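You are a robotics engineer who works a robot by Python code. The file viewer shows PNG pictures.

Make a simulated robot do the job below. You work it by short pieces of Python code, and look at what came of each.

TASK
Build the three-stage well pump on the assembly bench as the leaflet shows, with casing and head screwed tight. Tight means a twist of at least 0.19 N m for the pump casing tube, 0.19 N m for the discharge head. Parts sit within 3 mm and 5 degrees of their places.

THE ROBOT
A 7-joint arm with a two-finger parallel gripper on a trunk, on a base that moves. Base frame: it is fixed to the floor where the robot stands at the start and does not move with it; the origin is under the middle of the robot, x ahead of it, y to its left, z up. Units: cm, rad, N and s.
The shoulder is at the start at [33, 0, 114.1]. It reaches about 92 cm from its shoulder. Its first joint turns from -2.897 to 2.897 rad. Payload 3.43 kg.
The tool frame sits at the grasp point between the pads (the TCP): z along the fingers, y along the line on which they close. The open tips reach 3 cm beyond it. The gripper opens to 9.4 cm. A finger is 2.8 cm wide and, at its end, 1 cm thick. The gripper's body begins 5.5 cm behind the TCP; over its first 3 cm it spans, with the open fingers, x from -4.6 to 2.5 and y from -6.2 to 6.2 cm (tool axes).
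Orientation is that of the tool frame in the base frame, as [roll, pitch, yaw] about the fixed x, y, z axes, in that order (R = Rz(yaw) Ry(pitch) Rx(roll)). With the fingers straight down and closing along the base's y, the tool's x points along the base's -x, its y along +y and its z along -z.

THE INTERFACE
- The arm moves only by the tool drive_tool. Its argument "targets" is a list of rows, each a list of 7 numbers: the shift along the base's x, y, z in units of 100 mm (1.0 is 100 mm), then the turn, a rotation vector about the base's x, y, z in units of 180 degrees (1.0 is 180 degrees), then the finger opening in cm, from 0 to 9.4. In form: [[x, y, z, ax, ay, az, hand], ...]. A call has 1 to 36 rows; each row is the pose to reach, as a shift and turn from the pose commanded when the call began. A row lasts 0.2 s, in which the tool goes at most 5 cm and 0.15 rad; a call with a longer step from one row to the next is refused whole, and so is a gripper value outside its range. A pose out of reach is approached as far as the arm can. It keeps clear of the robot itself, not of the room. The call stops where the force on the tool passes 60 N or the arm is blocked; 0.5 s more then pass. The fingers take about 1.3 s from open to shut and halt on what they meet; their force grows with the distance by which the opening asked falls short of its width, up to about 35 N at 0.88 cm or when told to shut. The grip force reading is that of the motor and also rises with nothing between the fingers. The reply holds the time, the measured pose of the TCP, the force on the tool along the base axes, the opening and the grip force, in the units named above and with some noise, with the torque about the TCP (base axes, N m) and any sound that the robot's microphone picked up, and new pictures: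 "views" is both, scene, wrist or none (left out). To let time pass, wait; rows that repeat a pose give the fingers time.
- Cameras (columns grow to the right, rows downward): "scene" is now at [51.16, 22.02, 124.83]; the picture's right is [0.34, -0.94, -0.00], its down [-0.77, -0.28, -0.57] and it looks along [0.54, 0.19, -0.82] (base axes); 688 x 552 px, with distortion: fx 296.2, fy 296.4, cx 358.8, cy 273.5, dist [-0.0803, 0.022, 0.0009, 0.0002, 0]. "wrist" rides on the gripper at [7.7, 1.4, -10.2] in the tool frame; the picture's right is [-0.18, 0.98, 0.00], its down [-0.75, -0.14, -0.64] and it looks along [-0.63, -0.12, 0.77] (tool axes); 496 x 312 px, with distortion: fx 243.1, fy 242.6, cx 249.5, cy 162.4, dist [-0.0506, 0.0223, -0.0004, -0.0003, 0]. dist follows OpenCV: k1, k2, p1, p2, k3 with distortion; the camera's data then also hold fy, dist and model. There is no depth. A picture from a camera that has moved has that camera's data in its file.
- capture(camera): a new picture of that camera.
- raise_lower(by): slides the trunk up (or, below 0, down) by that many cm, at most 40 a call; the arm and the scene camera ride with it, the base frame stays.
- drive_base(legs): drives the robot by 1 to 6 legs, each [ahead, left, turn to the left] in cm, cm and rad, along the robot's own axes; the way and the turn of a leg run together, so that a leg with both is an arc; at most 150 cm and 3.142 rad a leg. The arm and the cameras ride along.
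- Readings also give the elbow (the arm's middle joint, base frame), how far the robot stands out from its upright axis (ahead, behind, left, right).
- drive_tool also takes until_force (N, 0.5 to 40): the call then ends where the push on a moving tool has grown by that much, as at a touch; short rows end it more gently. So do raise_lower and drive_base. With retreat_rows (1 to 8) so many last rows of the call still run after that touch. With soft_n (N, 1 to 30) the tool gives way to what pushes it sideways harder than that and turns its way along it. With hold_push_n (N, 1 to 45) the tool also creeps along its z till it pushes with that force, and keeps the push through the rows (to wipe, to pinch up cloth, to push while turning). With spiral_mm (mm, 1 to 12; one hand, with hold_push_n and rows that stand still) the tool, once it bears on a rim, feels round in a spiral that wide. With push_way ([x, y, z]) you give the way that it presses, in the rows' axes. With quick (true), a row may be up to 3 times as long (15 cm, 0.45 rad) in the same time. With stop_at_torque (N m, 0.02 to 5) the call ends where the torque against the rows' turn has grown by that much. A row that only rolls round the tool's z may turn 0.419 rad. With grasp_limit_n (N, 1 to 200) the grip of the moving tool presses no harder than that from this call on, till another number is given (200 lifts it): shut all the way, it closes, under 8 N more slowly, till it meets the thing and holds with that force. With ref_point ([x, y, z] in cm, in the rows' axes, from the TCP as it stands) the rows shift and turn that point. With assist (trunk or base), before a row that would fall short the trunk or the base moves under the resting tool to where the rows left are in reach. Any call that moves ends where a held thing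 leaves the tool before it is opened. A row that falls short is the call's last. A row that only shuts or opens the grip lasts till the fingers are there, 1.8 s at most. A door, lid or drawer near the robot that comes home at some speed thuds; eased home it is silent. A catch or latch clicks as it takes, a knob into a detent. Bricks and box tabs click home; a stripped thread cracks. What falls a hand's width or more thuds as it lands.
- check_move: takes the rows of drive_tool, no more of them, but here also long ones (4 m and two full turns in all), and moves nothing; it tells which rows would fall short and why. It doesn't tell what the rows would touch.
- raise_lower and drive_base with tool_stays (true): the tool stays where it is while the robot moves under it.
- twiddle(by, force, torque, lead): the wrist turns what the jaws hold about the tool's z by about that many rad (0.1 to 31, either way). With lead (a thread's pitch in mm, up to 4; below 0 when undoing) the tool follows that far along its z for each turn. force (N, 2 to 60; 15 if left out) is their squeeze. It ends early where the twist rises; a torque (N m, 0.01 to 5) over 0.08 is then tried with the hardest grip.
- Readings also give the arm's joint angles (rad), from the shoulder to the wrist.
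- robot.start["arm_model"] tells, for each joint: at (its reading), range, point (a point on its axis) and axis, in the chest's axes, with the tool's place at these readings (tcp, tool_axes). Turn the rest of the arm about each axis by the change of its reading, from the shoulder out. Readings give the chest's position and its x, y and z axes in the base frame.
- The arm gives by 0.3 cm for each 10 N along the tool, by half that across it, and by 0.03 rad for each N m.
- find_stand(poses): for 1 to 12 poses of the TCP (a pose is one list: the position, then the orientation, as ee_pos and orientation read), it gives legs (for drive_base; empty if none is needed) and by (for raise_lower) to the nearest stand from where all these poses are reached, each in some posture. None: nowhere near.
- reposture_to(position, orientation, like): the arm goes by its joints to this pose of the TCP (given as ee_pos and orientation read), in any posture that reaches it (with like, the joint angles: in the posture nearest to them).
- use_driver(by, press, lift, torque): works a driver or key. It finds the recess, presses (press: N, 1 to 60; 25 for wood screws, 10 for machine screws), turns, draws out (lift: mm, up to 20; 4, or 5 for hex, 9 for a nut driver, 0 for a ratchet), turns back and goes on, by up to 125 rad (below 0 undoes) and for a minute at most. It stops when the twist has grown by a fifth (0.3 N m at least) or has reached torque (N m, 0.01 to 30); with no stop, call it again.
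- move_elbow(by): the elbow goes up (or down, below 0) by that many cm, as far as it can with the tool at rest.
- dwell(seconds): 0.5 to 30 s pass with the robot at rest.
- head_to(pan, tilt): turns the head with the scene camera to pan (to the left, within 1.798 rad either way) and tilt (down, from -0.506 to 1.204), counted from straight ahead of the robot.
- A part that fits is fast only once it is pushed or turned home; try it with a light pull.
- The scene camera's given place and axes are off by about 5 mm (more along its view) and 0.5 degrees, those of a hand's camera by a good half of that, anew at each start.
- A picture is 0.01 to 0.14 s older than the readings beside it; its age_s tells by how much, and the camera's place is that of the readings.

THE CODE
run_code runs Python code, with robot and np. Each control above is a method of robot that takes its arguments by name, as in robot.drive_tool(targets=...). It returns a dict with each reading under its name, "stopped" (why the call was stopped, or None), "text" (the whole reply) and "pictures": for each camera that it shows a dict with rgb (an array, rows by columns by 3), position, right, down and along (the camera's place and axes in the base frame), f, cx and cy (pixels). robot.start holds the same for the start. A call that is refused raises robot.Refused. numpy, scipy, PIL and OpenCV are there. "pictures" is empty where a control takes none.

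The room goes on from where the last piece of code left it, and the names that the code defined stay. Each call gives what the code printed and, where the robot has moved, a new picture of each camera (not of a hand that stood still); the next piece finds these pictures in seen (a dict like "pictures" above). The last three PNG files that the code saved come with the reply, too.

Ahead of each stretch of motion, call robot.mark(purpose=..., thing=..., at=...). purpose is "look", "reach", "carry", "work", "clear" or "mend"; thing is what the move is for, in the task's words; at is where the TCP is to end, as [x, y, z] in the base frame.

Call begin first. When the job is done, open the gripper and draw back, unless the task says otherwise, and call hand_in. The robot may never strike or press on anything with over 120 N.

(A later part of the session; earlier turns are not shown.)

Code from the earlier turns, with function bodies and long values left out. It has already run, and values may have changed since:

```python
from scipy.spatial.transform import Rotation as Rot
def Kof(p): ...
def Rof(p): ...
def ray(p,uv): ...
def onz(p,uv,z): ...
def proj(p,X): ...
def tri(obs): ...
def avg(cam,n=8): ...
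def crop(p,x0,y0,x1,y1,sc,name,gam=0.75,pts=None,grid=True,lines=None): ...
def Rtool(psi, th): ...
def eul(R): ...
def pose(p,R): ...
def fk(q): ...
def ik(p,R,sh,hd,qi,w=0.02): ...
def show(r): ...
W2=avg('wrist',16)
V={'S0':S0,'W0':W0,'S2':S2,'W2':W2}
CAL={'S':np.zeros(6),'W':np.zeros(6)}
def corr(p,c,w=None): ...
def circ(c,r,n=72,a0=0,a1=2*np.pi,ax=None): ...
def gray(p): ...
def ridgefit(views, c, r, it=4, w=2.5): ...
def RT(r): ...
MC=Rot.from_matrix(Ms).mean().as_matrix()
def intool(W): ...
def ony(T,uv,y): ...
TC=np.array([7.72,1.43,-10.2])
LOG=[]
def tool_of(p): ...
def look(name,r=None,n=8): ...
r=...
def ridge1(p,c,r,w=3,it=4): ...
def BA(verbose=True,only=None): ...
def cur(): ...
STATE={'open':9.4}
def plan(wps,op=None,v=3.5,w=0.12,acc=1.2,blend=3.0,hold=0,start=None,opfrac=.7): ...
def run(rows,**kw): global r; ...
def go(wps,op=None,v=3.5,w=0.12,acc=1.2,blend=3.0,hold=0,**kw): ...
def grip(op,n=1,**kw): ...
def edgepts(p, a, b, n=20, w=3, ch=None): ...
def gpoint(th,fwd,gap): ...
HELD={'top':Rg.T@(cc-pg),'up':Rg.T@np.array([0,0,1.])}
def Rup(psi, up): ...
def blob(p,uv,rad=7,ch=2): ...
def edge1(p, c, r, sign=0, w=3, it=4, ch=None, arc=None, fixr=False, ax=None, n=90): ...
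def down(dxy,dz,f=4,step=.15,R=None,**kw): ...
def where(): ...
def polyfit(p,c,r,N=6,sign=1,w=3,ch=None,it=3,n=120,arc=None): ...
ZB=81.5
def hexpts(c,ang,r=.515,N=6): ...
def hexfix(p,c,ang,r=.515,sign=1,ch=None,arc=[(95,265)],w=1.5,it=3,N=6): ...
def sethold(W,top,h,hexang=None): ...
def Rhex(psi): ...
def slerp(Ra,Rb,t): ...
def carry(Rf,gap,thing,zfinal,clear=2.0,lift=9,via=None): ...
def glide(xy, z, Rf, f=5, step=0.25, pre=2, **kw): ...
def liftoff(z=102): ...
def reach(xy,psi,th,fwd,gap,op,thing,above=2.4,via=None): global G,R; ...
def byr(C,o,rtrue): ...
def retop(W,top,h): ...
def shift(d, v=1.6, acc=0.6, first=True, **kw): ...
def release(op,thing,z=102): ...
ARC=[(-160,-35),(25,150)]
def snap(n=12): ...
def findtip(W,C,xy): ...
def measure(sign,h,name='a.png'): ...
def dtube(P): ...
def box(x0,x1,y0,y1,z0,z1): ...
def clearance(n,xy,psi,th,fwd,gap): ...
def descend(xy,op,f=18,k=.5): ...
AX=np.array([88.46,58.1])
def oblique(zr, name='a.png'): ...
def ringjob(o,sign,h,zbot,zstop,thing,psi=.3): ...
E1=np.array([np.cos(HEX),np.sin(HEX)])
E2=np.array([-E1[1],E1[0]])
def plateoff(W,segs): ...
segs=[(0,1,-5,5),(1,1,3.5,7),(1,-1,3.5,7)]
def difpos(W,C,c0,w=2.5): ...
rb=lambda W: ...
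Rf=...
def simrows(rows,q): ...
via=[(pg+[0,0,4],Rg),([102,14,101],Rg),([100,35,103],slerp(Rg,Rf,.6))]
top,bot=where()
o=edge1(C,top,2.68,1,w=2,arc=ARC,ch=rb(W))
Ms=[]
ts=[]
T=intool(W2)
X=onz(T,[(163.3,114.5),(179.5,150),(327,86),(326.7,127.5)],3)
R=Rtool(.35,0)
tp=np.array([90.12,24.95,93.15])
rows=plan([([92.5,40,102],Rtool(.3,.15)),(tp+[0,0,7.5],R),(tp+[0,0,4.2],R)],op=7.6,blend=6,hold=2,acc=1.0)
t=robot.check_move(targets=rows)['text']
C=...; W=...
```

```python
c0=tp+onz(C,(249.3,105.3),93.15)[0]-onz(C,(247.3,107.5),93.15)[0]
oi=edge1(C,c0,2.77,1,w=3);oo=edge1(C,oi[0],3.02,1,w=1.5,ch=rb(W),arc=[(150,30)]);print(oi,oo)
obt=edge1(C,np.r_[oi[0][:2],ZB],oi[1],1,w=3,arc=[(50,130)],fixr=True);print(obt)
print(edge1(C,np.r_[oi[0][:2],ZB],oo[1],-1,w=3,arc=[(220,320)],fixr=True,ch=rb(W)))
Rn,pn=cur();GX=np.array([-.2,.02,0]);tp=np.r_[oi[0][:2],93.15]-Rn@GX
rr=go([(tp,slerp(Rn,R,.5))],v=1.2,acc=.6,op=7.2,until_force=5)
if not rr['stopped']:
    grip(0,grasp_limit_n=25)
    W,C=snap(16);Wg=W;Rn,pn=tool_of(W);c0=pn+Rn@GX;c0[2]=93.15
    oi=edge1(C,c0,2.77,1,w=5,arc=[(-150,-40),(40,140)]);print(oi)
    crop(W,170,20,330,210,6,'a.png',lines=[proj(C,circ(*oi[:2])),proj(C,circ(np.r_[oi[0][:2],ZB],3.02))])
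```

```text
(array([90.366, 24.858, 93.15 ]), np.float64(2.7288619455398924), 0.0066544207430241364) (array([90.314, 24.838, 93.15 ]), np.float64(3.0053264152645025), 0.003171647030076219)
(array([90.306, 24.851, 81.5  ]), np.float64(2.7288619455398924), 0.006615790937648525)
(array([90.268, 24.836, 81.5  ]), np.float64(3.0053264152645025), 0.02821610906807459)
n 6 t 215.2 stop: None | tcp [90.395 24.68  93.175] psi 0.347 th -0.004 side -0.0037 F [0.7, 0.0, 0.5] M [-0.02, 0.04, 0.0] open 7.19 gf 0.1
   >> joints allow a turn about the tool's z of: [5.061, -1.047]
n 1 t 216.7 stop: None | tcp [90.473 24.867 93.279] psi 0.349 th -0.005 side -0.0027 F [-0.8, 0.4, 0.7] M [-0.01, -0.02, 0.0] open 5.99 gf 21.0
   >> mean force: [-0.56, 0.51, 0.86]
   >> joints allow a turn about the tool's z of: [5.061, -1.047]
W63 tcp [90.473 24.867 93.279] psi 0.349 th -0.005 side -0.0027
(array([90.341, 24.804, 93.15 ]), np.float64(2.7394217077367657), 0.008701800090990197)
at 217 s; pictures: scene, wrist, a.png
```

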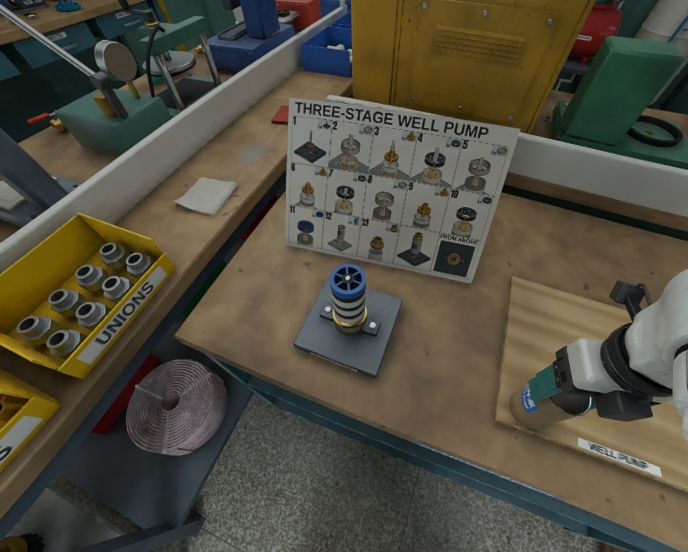

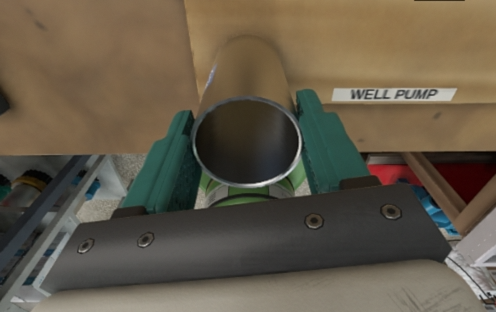

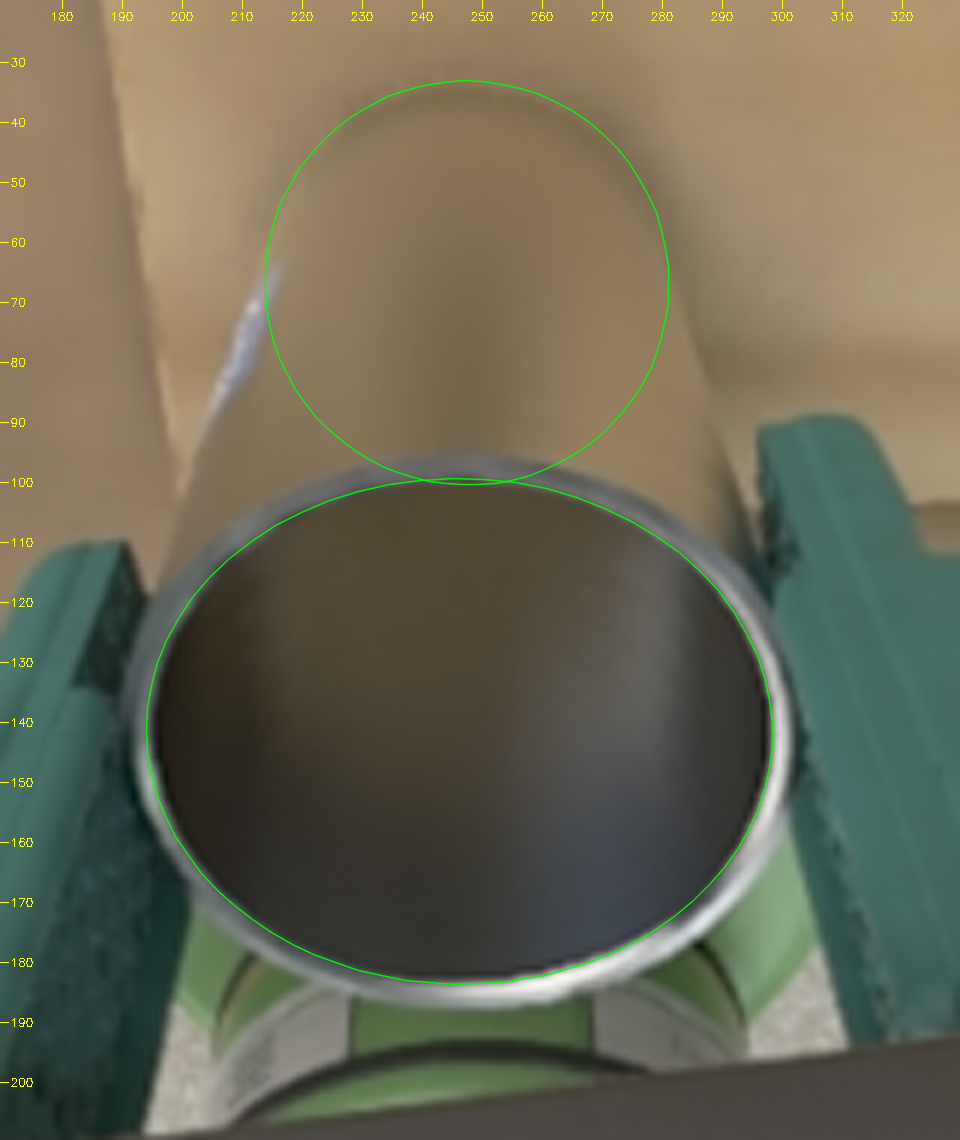

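```python
c=byr(C,oi,2.77)-.04*np.array([np.cos(.35),np.sin(.35),0]);print(c)
sethold(Wg,c,11.5)
Rf=Rup(1.25,HELD['up']);Rg,pg=cur()
via=[(pg+[0,0,4],Rg),([92,36,110],slerp(Rg,Rf,.45))]
if carry(Rf,.45,'pump casing tube over the stack',86.0,via=via):
    top,bot=where();W,C=snap(16);S=avg('scene',16);CS=corr(S,CAL['S'])
    crop(W,170,0,330,200,6,'a.png',lines=[proj(C,circ(top,2.77)),proj(C,circ(bot,3.05)),proj(C,circ(np.r_[AX,86],3.05))])
    crop(S,300,200,400,345,8,'b.png',lines=[proj(CS,circ(bot,3.05)),proj(CS,circ(np.r_[AX,96.5],2.685))])
```

```text
[90.218 24.778 93.035]
{'top': array([-0.269, -0.003,  0.245]), 'up': array([-0.005, -0.003, -1.   ]), 'bot': array([-0.217,  0.028, 11.745])}
n 21 t 221.0 stop: None | tcp [ 88.508  58.517 108.847] psi 1.253 th -0.006 side -0.0025 F [0.5, -0.1, -3.2] M [0.02, 0.0, -0.01] open 5.99 gf 20.6
   >> mean force: [-0.27, -0.14, -3.57]
   >> joints allow a turn about the tool's z of: [5.411, -0.524]
[0.175, 1.676, -1.443, 1.934, 1.717, -1.656, -2.426] [91.7, 24.23, 126.27]
top [ 88.42   58.261 108.604] bot [88.418 58.248 97.104] up [0.    0.001 1.   ]
W64 tcp [ 88.508  58.517 108.847] psi 1.253 th -0.006 side -0.0025
at 221 s; pictures: scene, wrist, a.png, b.png
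```

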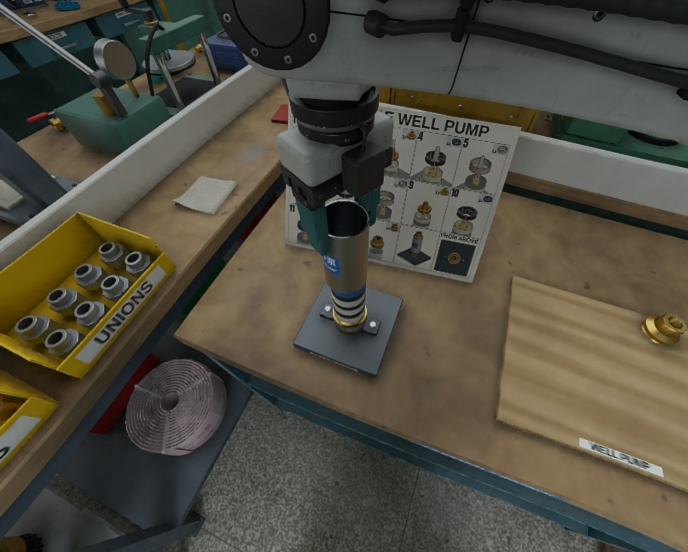

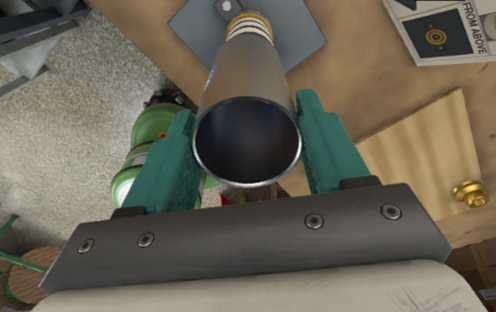

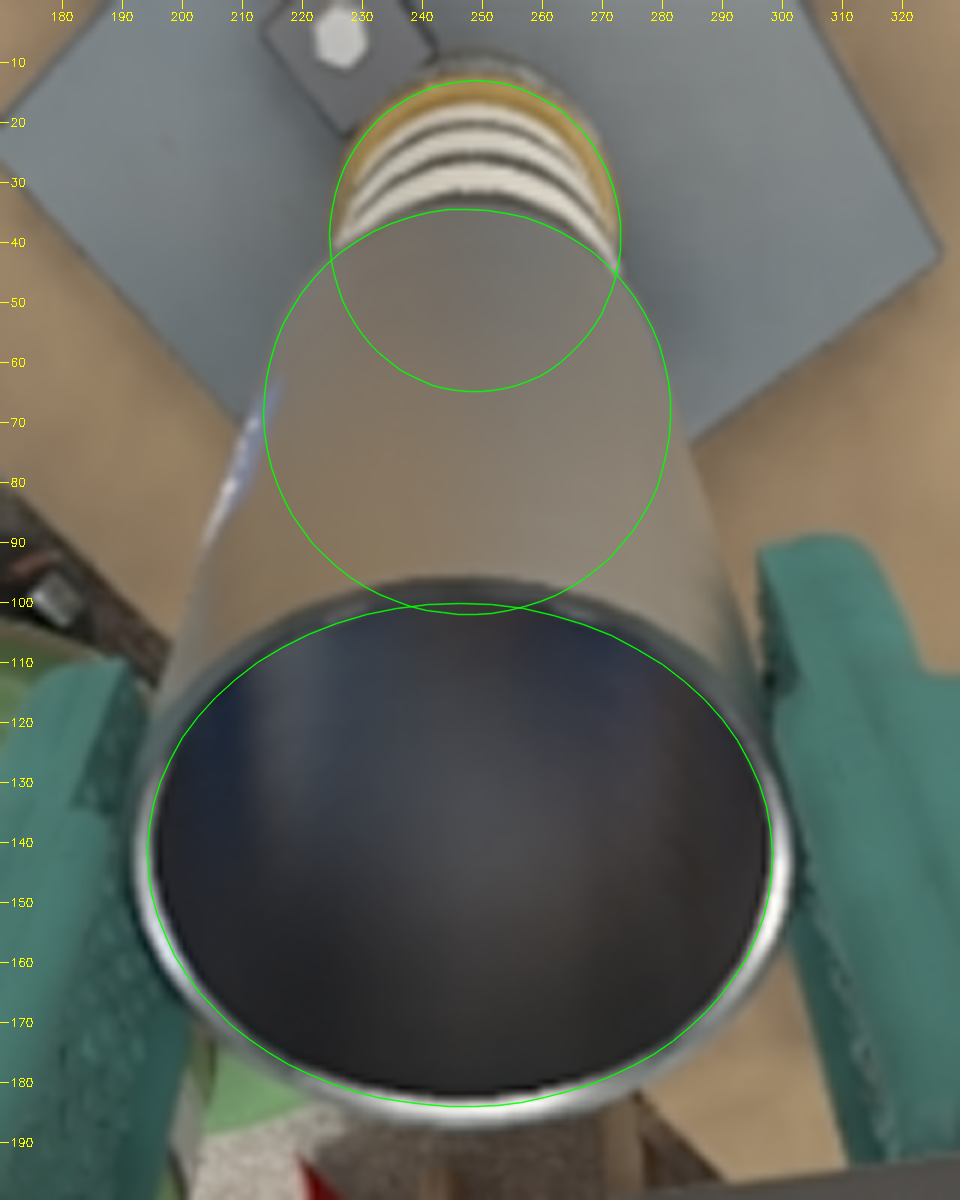

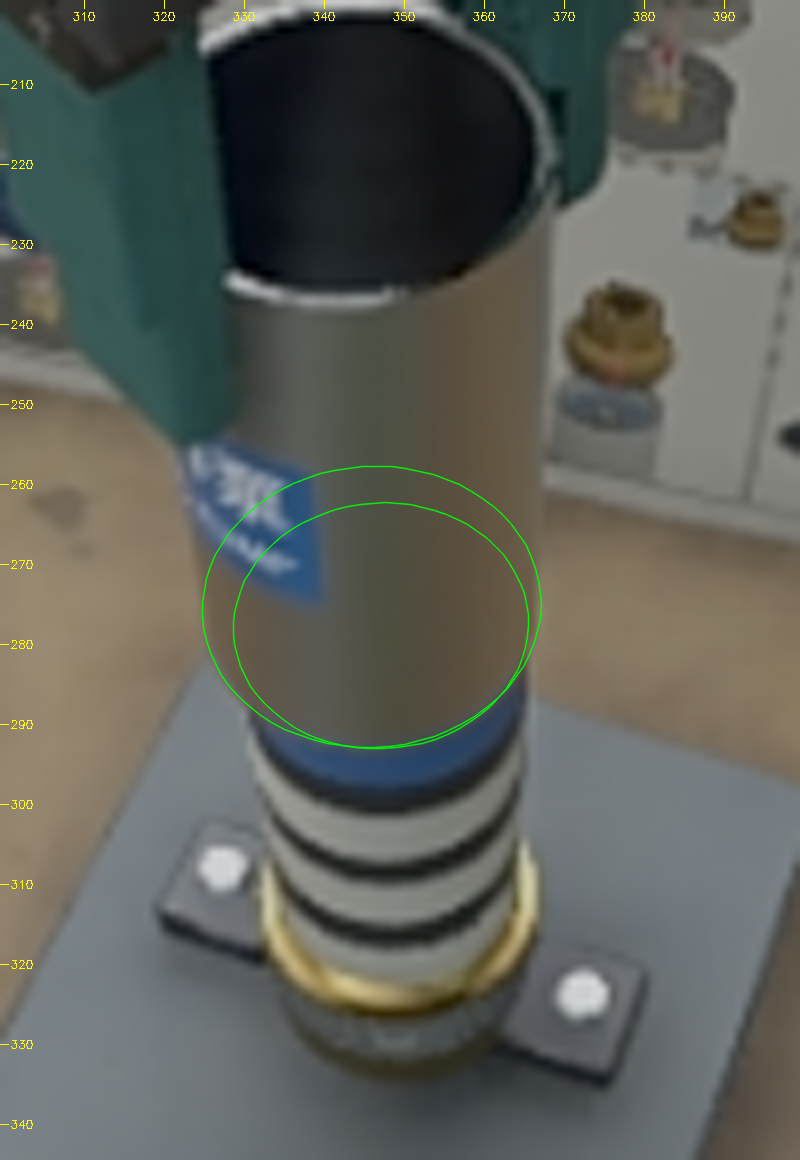

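```python
A=[(215,325)]
res=[edge1(C,np.r_[AX+[0,.08],z],2.685,s,arc=A,fixr=True,w=1.5) for z,s in((94.0,1),(92.4,-1),(91.2,1),(89.6,-1),(88.4,1))]
for x in res:print(x)
tb=edge1(C,bot,3.05,0,arc=[(175,215),(255,285),(330,365)],fixr=True,w=1.5);print('tube',tb,bot)
tb2=edge1(C,bot,3.05,-1,arc=[(185,220),(320,350)],fixr=True,w=2,ch=rb(W));print('tube',tb2)
A=[(15,165)]
rs=[edge1(CS,np.r_[AX,z],2.685,s,arc=A,fixr=True,w=1.5) for z,s in((94.0,1),(92.4,-1),(91.2,1))]
for x in rs:print('S',x)
ts=edge1(CS,bot,3.05,-1,arc=[(20,160)],fixr=True,w=2,ch=rb(S));print('S tube',ts)
tt=ridge1(CS,top,2.92);print('S top',tt,top)
crop(W,205,5,290,75,14,'a.png',lines=[proj(C,circ(*tb[:2])),proj(C,circ(*res[0][:2]))])
crop(S,315,255,378,320,16,'b.png',lines=[proj(CS,circ(*ts[:2])),proj(CS,circ(*rs[0][:2]))])
```

```text
(array([88.483, 58.173, 94.   ]), np.float64(2.685), 0.010817841399200168)
(array([88.521, 58.195, 92.4  ]), np.float64(2.685), 0.00922664395644146)
(array([88.528, 58.169, 91.2  ]), np.float64(2.685), 0.004694290535284473)
(array([88.535, 58.196, 89.6  ]), np.float64(2.685), 0.011078691947316477)
(array([88.499, 58.194, 88.4  ]), np.float64(2.685), 0.005515879004441615)
tube (array([88.395, 58.294, 97.104]), np.float64(3.05), 0.013560292342183367) [88.418 58.248 97.104]
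tube (array([88.389, 58.244, 97.104]), np.float64(3.05), 0.01256964408714567)
S (array([88.489, 58.07 , 94.   ]), np.float64(2.685), 0.009526337769867554)
S (array([88.431, 58.071, 92.4  ]), np.float64(2.685), 0.012354139434236577)
S (array([88.524, 58.085, 91.2  ]), np.float64(2.685), 0.015368004270334579)
S tube (array([88.379, 58.219, 97.104]), np.float64(3.05), 0.012991005488347085)
S top (array([ 88.36 ,  58.288, 108.604]), np.float64(2.9108383630953556)) [ 88.42   58.261 108.604]
at 221 s; pictures: a.png, b.png
```

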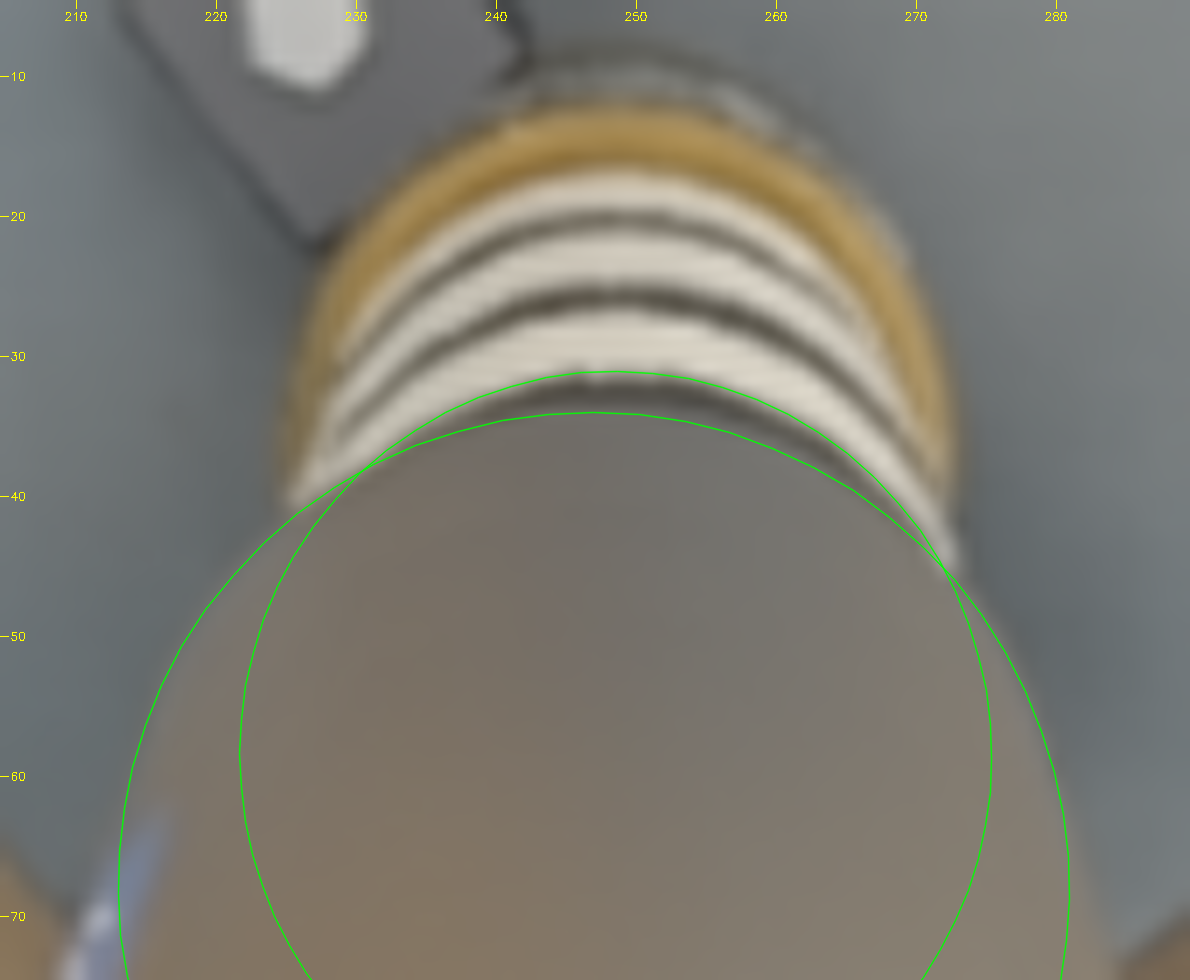

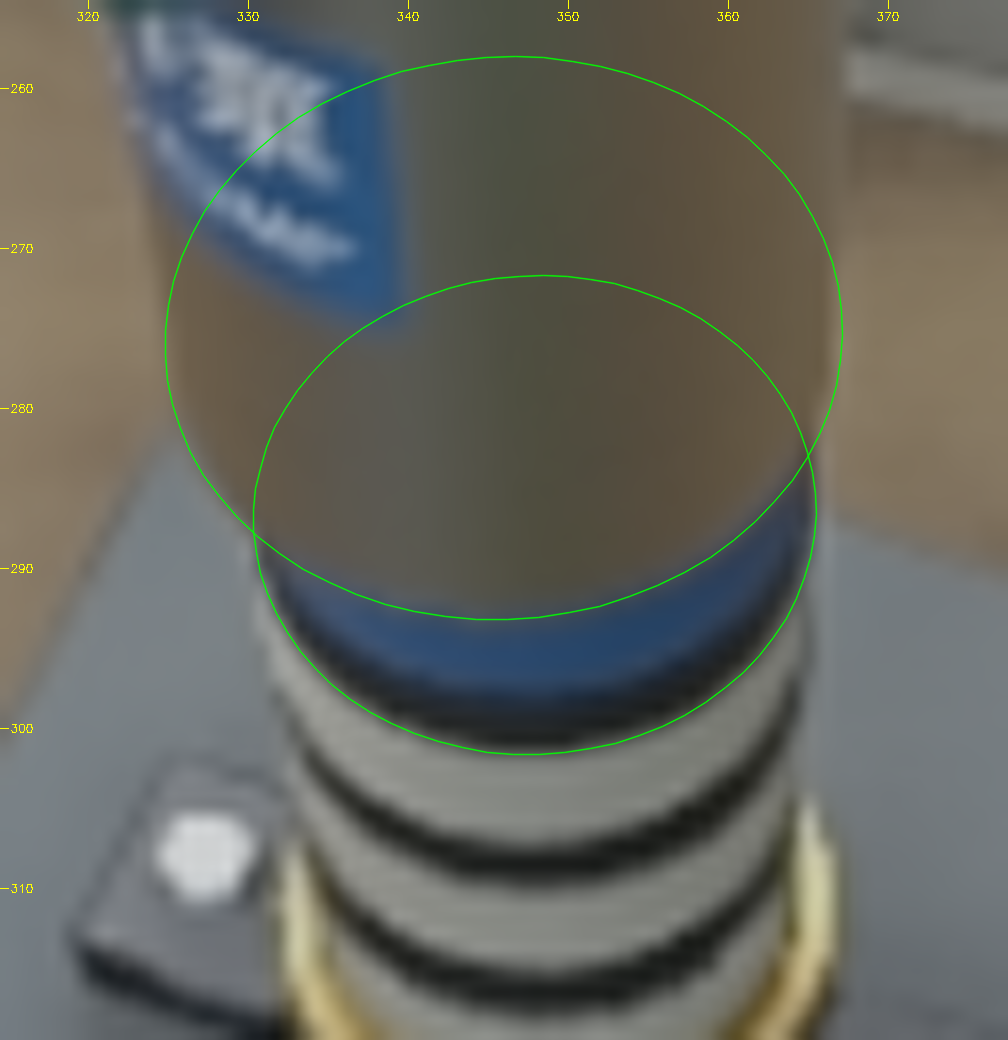

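```python
zs=np.r_[0,np.arange(.15,1.3,.2),np.arange(1.6,9.6,.45),np.arange(9.7,11.5,.2)]
run([[.010,-.011,float(-z/10),0,0,0,0] for z in zs][:36],until_force=6)
top,bot=where();W,C=snap(12);S=avg('scene',12);CS=corr(S,CAL['S'])
crop(W,170,0,330,200,5,'a.png',lines=[proj(C,circ(top,2.77)),proj(C,circ(bot,3.05))])
crop(S,300,230,400,345,8,'b.png')
```

```text
n 35 t 228.3 stop: stopped in row 34: the force on the tool changed by as much as was asked; the commanded pose now lies on the row's line, as far along as the tool got | tcp [88.668 58.414 98.105] psi 1.253 th -0.005 side -0.0016 F [-0.6, 0.7, -5.8] M [-0.06, -0.04, 0.07] open 5.99 gf 20.7
   >> joints allow a turn about the tool's z of: [5.411, -0.524]
   >> stopped in row 34: the force on the tool changed by as much as was asked; the commanded pose now lies on the row's line, as far along as the tool got
top [88.581 58.158 97.861] bot [88.59  58.144 86.361] up [-0.001  0.001  1.   ]
W65 tcp [88.668 58.414 98.105] psi 1.253 th -0.005 side -0.0016
at 228 s; pictures: scene, wrist, a.png, b.png
```

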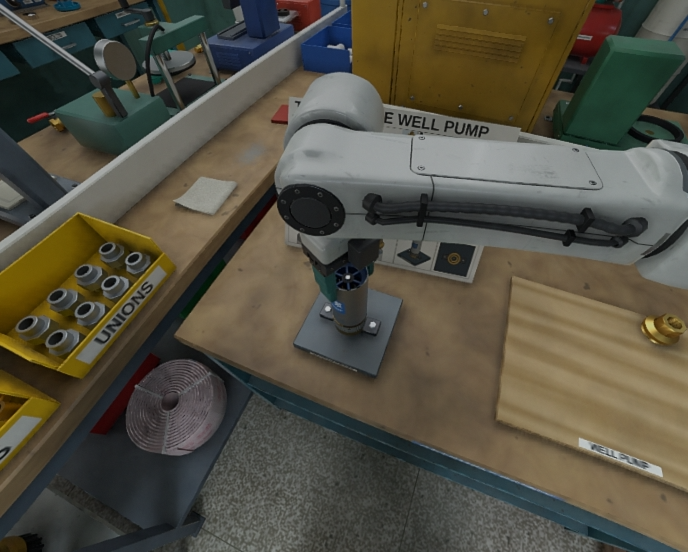

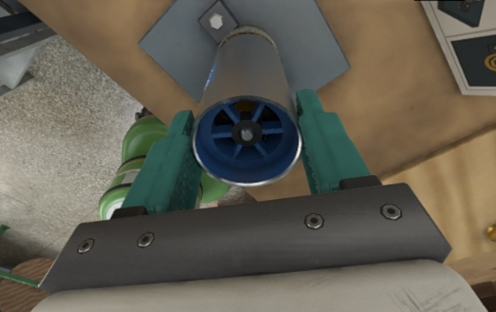

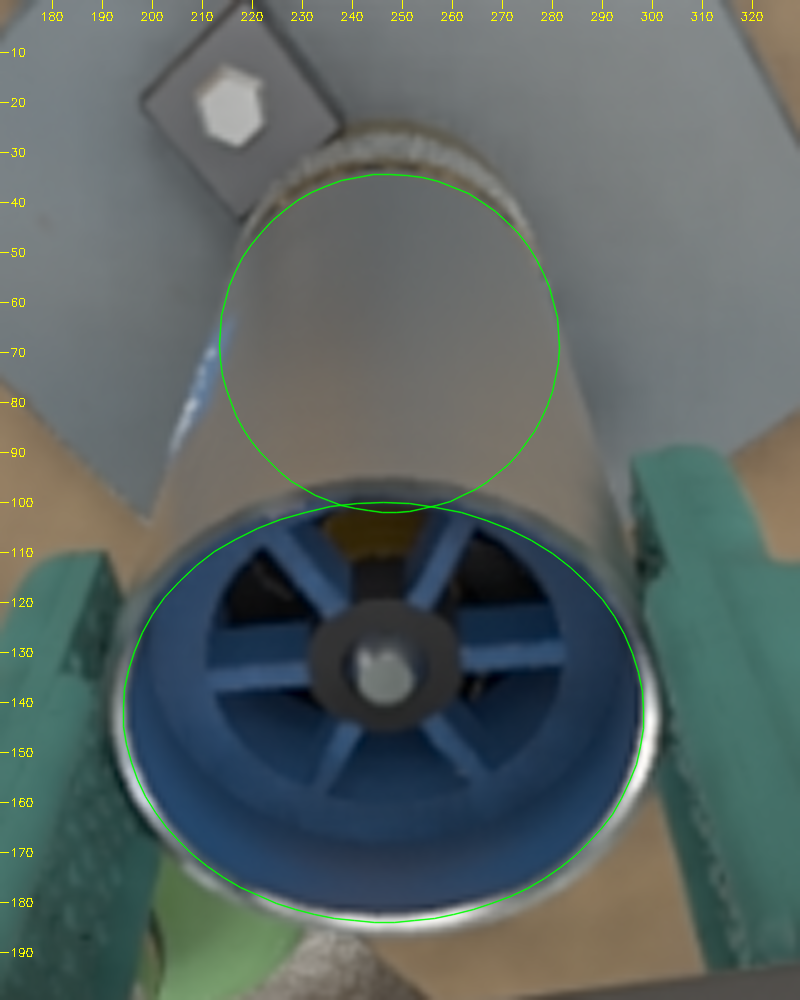

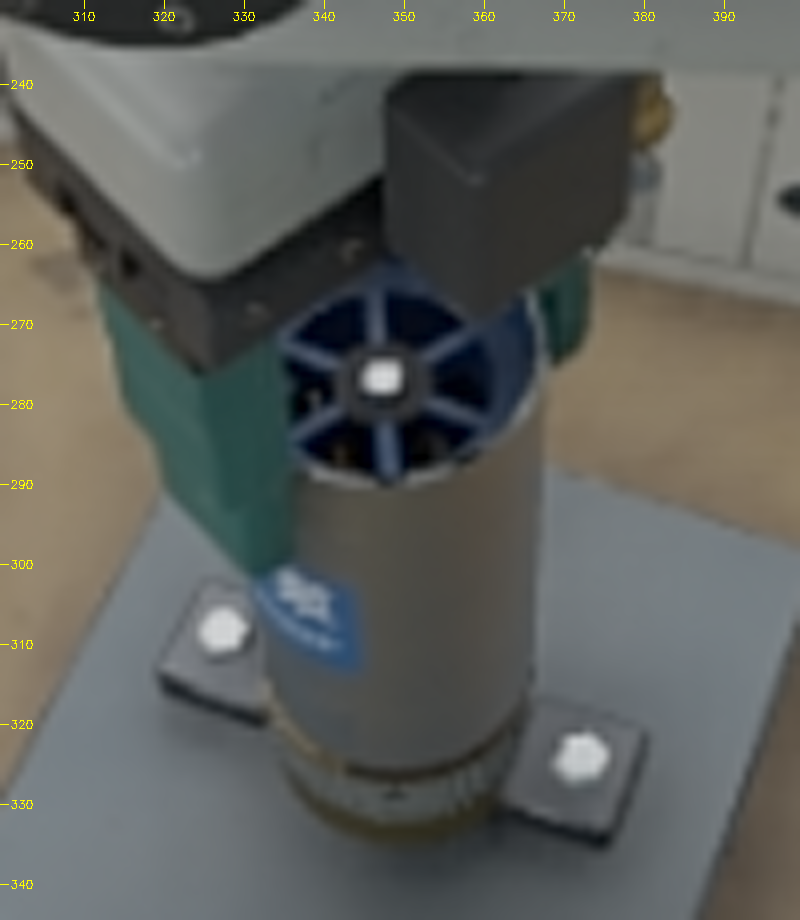

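```python
def turn(ang,step=.25,lead=.2,dz=0,dxy=(0,0),hold=2,ecc=None,**kw):
    n=int(np.ceil(abs(ang)/step));rows=[]
    for i in range(1,n+1):
        a=ang*i/n;s=min(1,i/2);d=np.r_[np.array(dxy)*s,dz*s-lead*a/(2*np.pi)]
        if ecc is not None: d=d+np.r_[ecc,0]-Rot.from_euler('z',-a).apply(np.r_[ecc,0])
        rows.append([float(x) for x in[*(d/10),0,0,-a/np.pi,STATE['open']]])
    return run(rows+[rows[-1]]*hold,**kw)
robot.mark(purpose='work',thing='pump casing tube, screwed on',at=(cur()[1]-[0,0,.4]).tolist())
turn(1.0,dz=-.12,stop_at_torque=.18)
top,bot=where()
```

```text
n 6 t 229.5 stop: None | tcp [88.631 58.132 98.206] psi 0.248 th -0.008 side -0.0011 F [2.7, -2.8, 0.7] M [0.01, 0.02, 0.02] open 5.99 gf 20.8
   >> mean force: [2.84, -2.4, 0.53]
   >> joints allow a turn about the tool's z of: [4.538, -1.571]
top [88.368 58.068 97.963] bot [88.331 58.039 86.463] up [0.003 0.003 1.   ]
at 230 s; pictures: scene, wrist
```

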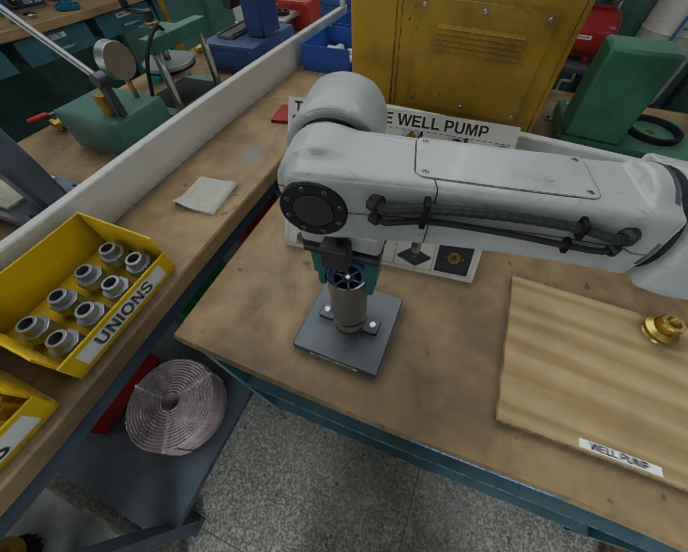

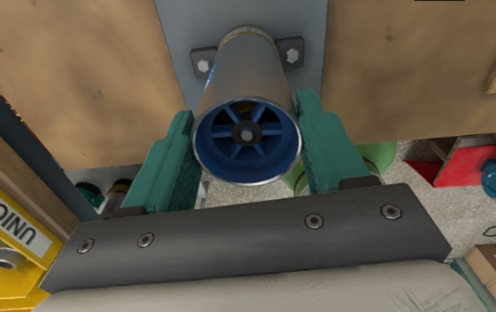

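```python
Rn,pn=cur()
turn(4.2,step=.2,dxy=(.04,-.035),ecc=-.12*Rn[:2,0],stop_at_torque=.13,grasp_limit_n=9)
top,bot=where();print(r['joint angles'],r['elbow'])
W,C=snap(12);S=avg('scene',12);CS=corr(S,CAL['S'])
crop(W,170,0,330,200,5,'a.png',lines=[proj(C,circ(top,2.77))])
crop(S,300,230,400,345,8,'b.png')
```

```text
n 23 t 234.2 stop: None | tcp [88.434 58.361 97.991] psi 2.331 th -0.003 side 0.0002 F [0.8, -3.3, 0.3] M [0.07, 0.02, 0.07] open 5.99 gf 10.6
   >> mean force: [1.09, -3.55, 0.14]
   >> joints allow a turn about the tool's z of: [0.175, -5.76]
top [88.619 58.164 97.747] bot [88.628 58.202 86.247] up [-0.001 -0.003  1.   ]
[0.178, 1.354, -1.494, 1.962, 1.396, -1.728, 2.768] [91.26, 24.22, 114.1]
W66 tcp [88.434 58.361 97.991] psi 2.331 th -0.003 side 0.0002
at 234 s; pictures: scene, wrist, a.png, b.png
```

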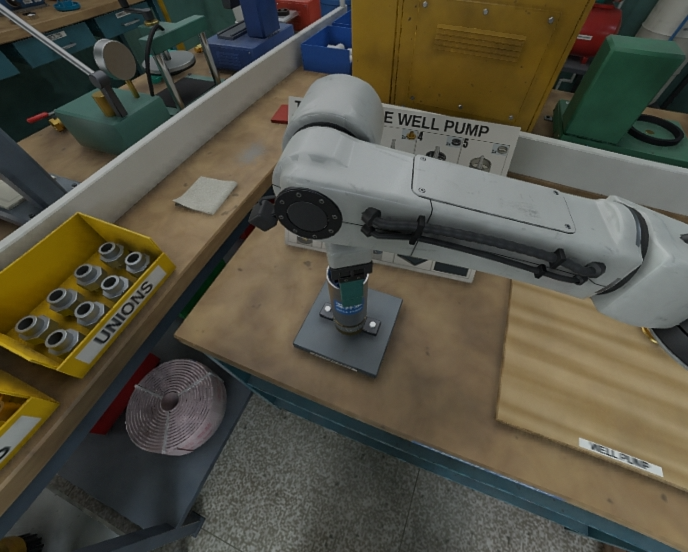

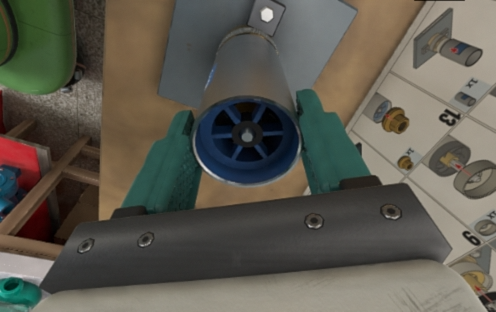

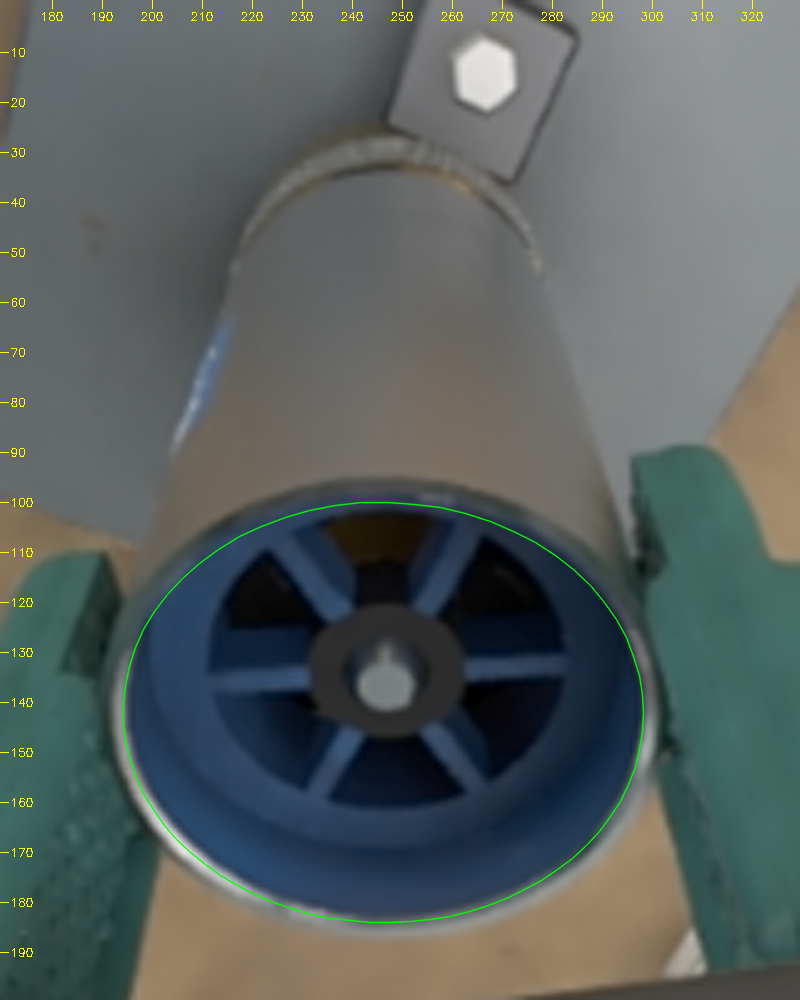

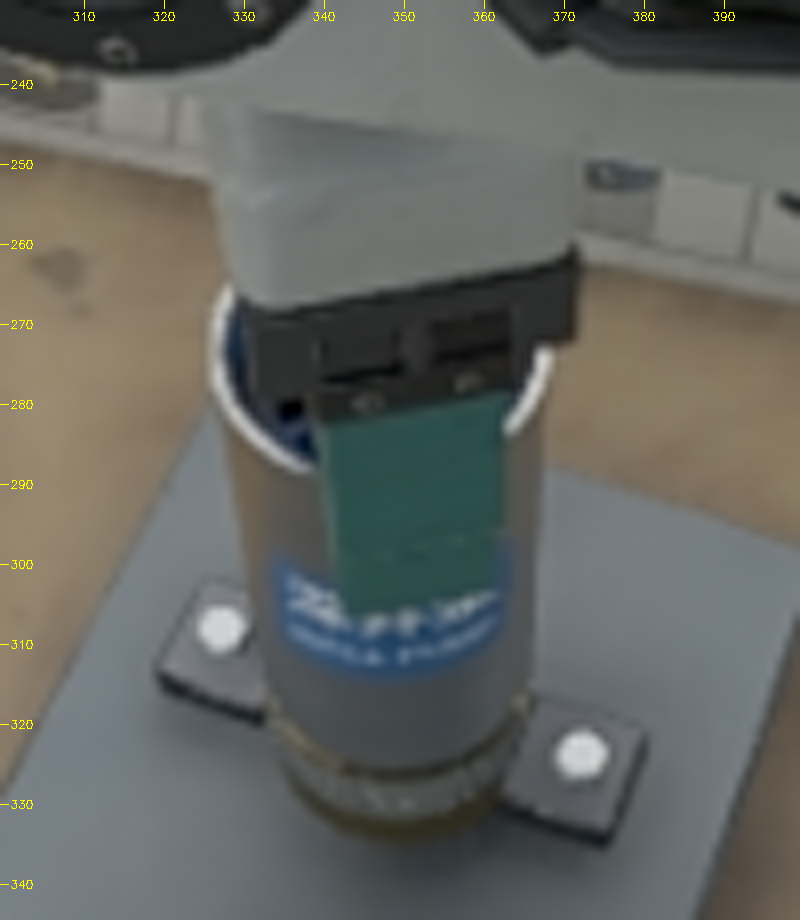

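```python
def rewind(ang,op,dxy=(0,0),dz=0,f=9):
    n=int(np.ceil(ang/.36))+1;s=np.cumsum(np.r_[.5,np.ones(n-2),.5]);s/=s[-1]
    rows=[[0,0,0,0,0,0,op]]+[[dxy[0]*min(1,4*k)/10,dxy[1]*min(1,4*k)/10,dz*k/10,0,0,ang*k/np.pi,op] for k in s]
    rows+=[rows[-1][:6]+[0]]
    return run([[float(x) for x in q] for q in rows],grasp_limit_n=f)
rewind(5.2,7.4,(.09,-.125))
turn(5.2,step=.2,stop_at_torque=.13)
top,bot=where();print(r['joint angles'],r['elbow'])
W,C=snap(12);S=avg('scene',12);CS=corr(S,CAL['S'])
crop(W,170,0,330,200,5,'a.png',lines=[proj(C,circ(top,2.77))])
crop(S,300,230,400,345,8,'b.png')
```

```text
n 18 t 240.4 stop: None | tcp [88.692 58.172 97.88 ] psi 1.254 th -0.001 side 0.0008 F [0.8, 0.8, 0.3] M [-0.02, 0.01, 0.0] open 6.07 gf 9.7
   >> joints allow a turn about the tool's z of: [5.411, -0.524]
n 28 t 246.1 stop: None | tcp [88.57  58.17  97.656] psi 2.334 th -0.006 side -0.0014 F [1.2, -3.9, -0.7] M [0.09, -0.05, 0.03] open 6.03 gf 8.8
   >> mean force: [1.09, -3.87, -0.22]
   >> joints allow a turn about the tool's z of: [0.175, -5.76]
top [88.755 57.972 97.412] bot [88.775 57.973 85.912] up [-0.002 -0.     1.   ]
[0.18, 1.34, -1.491, 1.962, 1.386, -1.737, 2.761] [91.06, 24.42, 113.63]
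W67 tcp [88.57  58.17  97.656] psi 2.334 th -0.006 side -0.0014
at 246 s; pictures: scene, wrist, a.png, b.png
```

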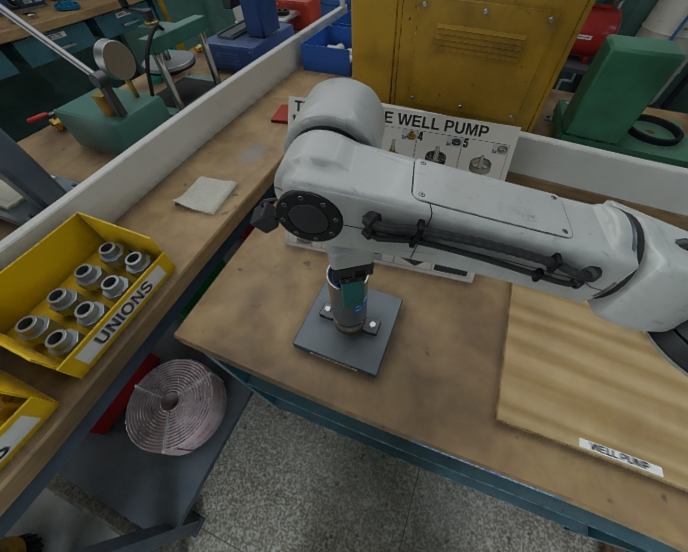

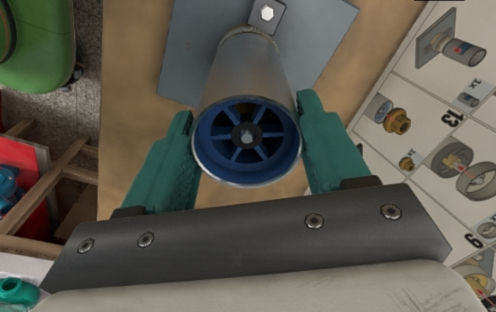

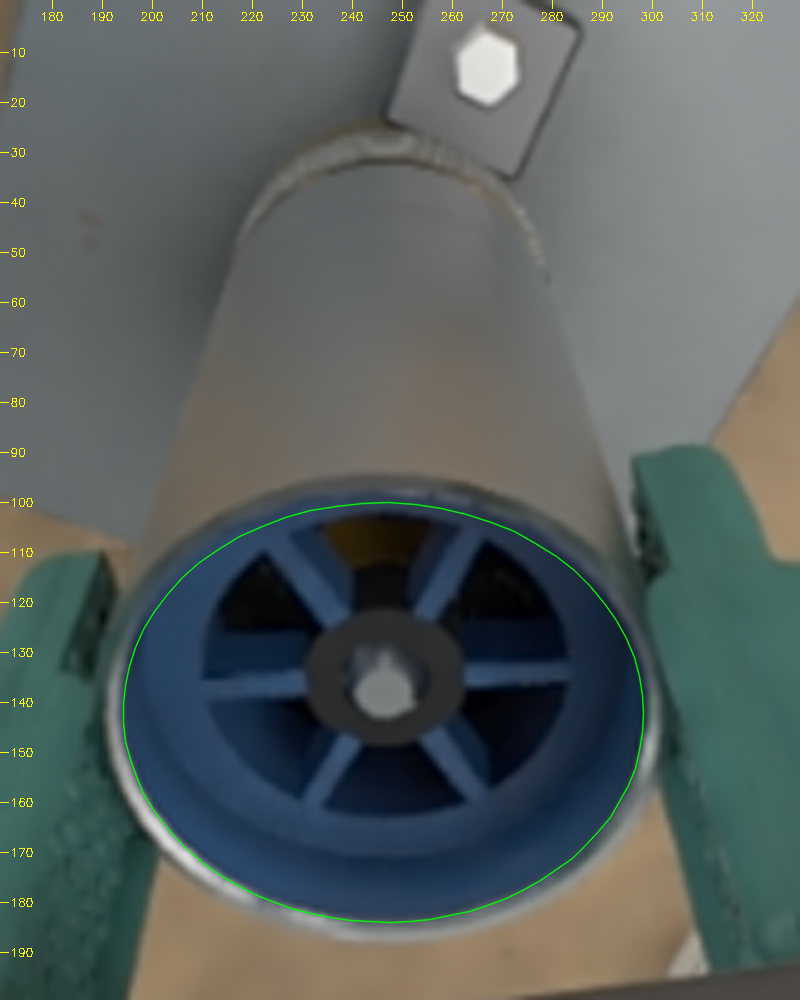

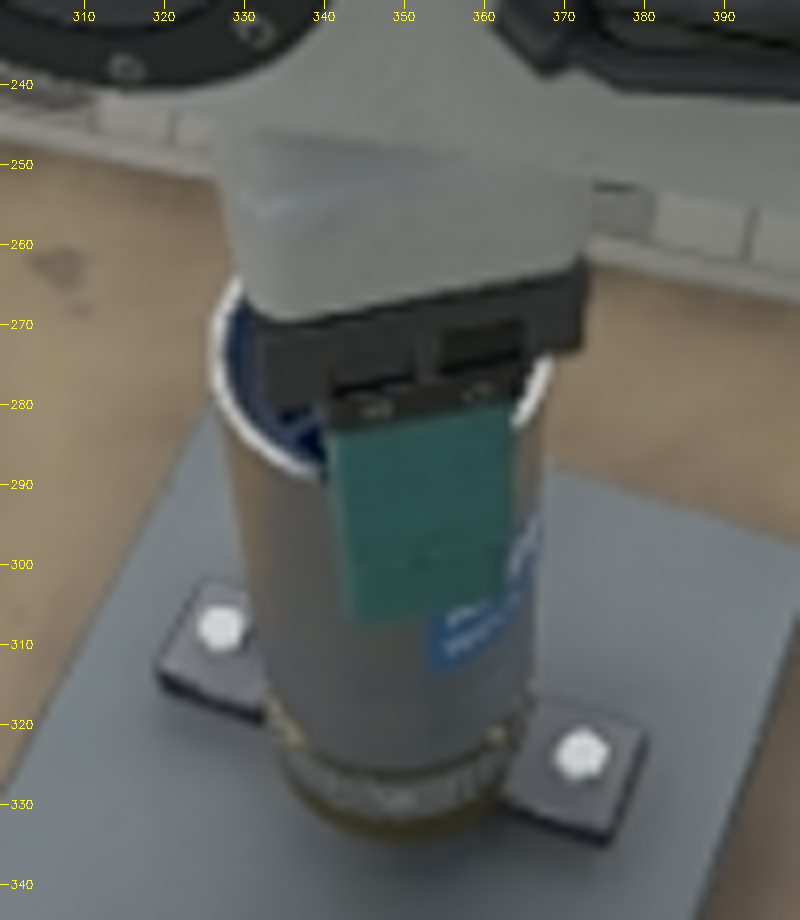

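```python
def tubedepth(W):
    C=corr(W,CAL['W']);hb=edge1(C,onz(C,(246.7,133.8),96.5)[0],.92,-1,w=3,ch=rb(W),arc=[(0,180)])
    t=edge1(C,onz(C,(246.6,137),96.7)[0],.33,-1,w=2.5,arc=[(-20,200)])
    oi=edge1(C,onz(C,(246.3,148.5),97.7)[0],2.77,1,w=4,arc=[(20,160)],ch=W['f32'][...,0]);oo=edge1(C,oi[0],2.77,1,w=3,ch=rb(W),arc=[(200,340),(20,160)])
    Rn,pn=tool_of(W);h=Rn[:2,0];k=(C['position'][2]-97.7)/((C['position'][:2]-oo[0][:2])@h)
    print('r',oo[1].round(3),'rim z by hub %.3f by tip %.3f'%(97.7+k*((hb[0]-oo[0])[:2]@h),97.7+k*((t[0]-oo[0])[:2]@h)),oo[0],hb[:2],t[:2])
for v in('W65','W66','W67'): tubedepth(V[v])
ST=[S]
crop(V['W66'],205,15,290,65,12,'a.png');crop(V['W67'],205,15,290,65,12,'b.png');crop(W,380,0,496,160,7,'c.png')
```

```text
r 2.808 rim z by hub 97.722 by tip 97.669 [88.595 58.154 97.7  ] (array([88.587, 58.173, 96.5  ]), np.float64(0.8882997564233245)) (array([88.579, 58.136, 96.7  ]), np.float64(0.3070920565045194))
r 2.779 rim z by hub 97.652 by tip 97.569 [88.61  58.252 97.7  ] (array([88.621, 58.214, 96.5  ]), np.float64(0.9019309604412882)) (array([88.649, 58.157, 96.7  ]), np.float64(0.3123297319427486))
r 2.732 rim z by hub 97.537 by tip 97.468 [88.61  58.228 97.7  ] (array([88.666, 58.117, 96.5  ]), np.float64(0.8975792386106437)) (array([88.689, 58.069, 96.7  ]), np.float64(0.3134443767624081))
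at 246 s; pictures: a.png, b.png, c.png
```

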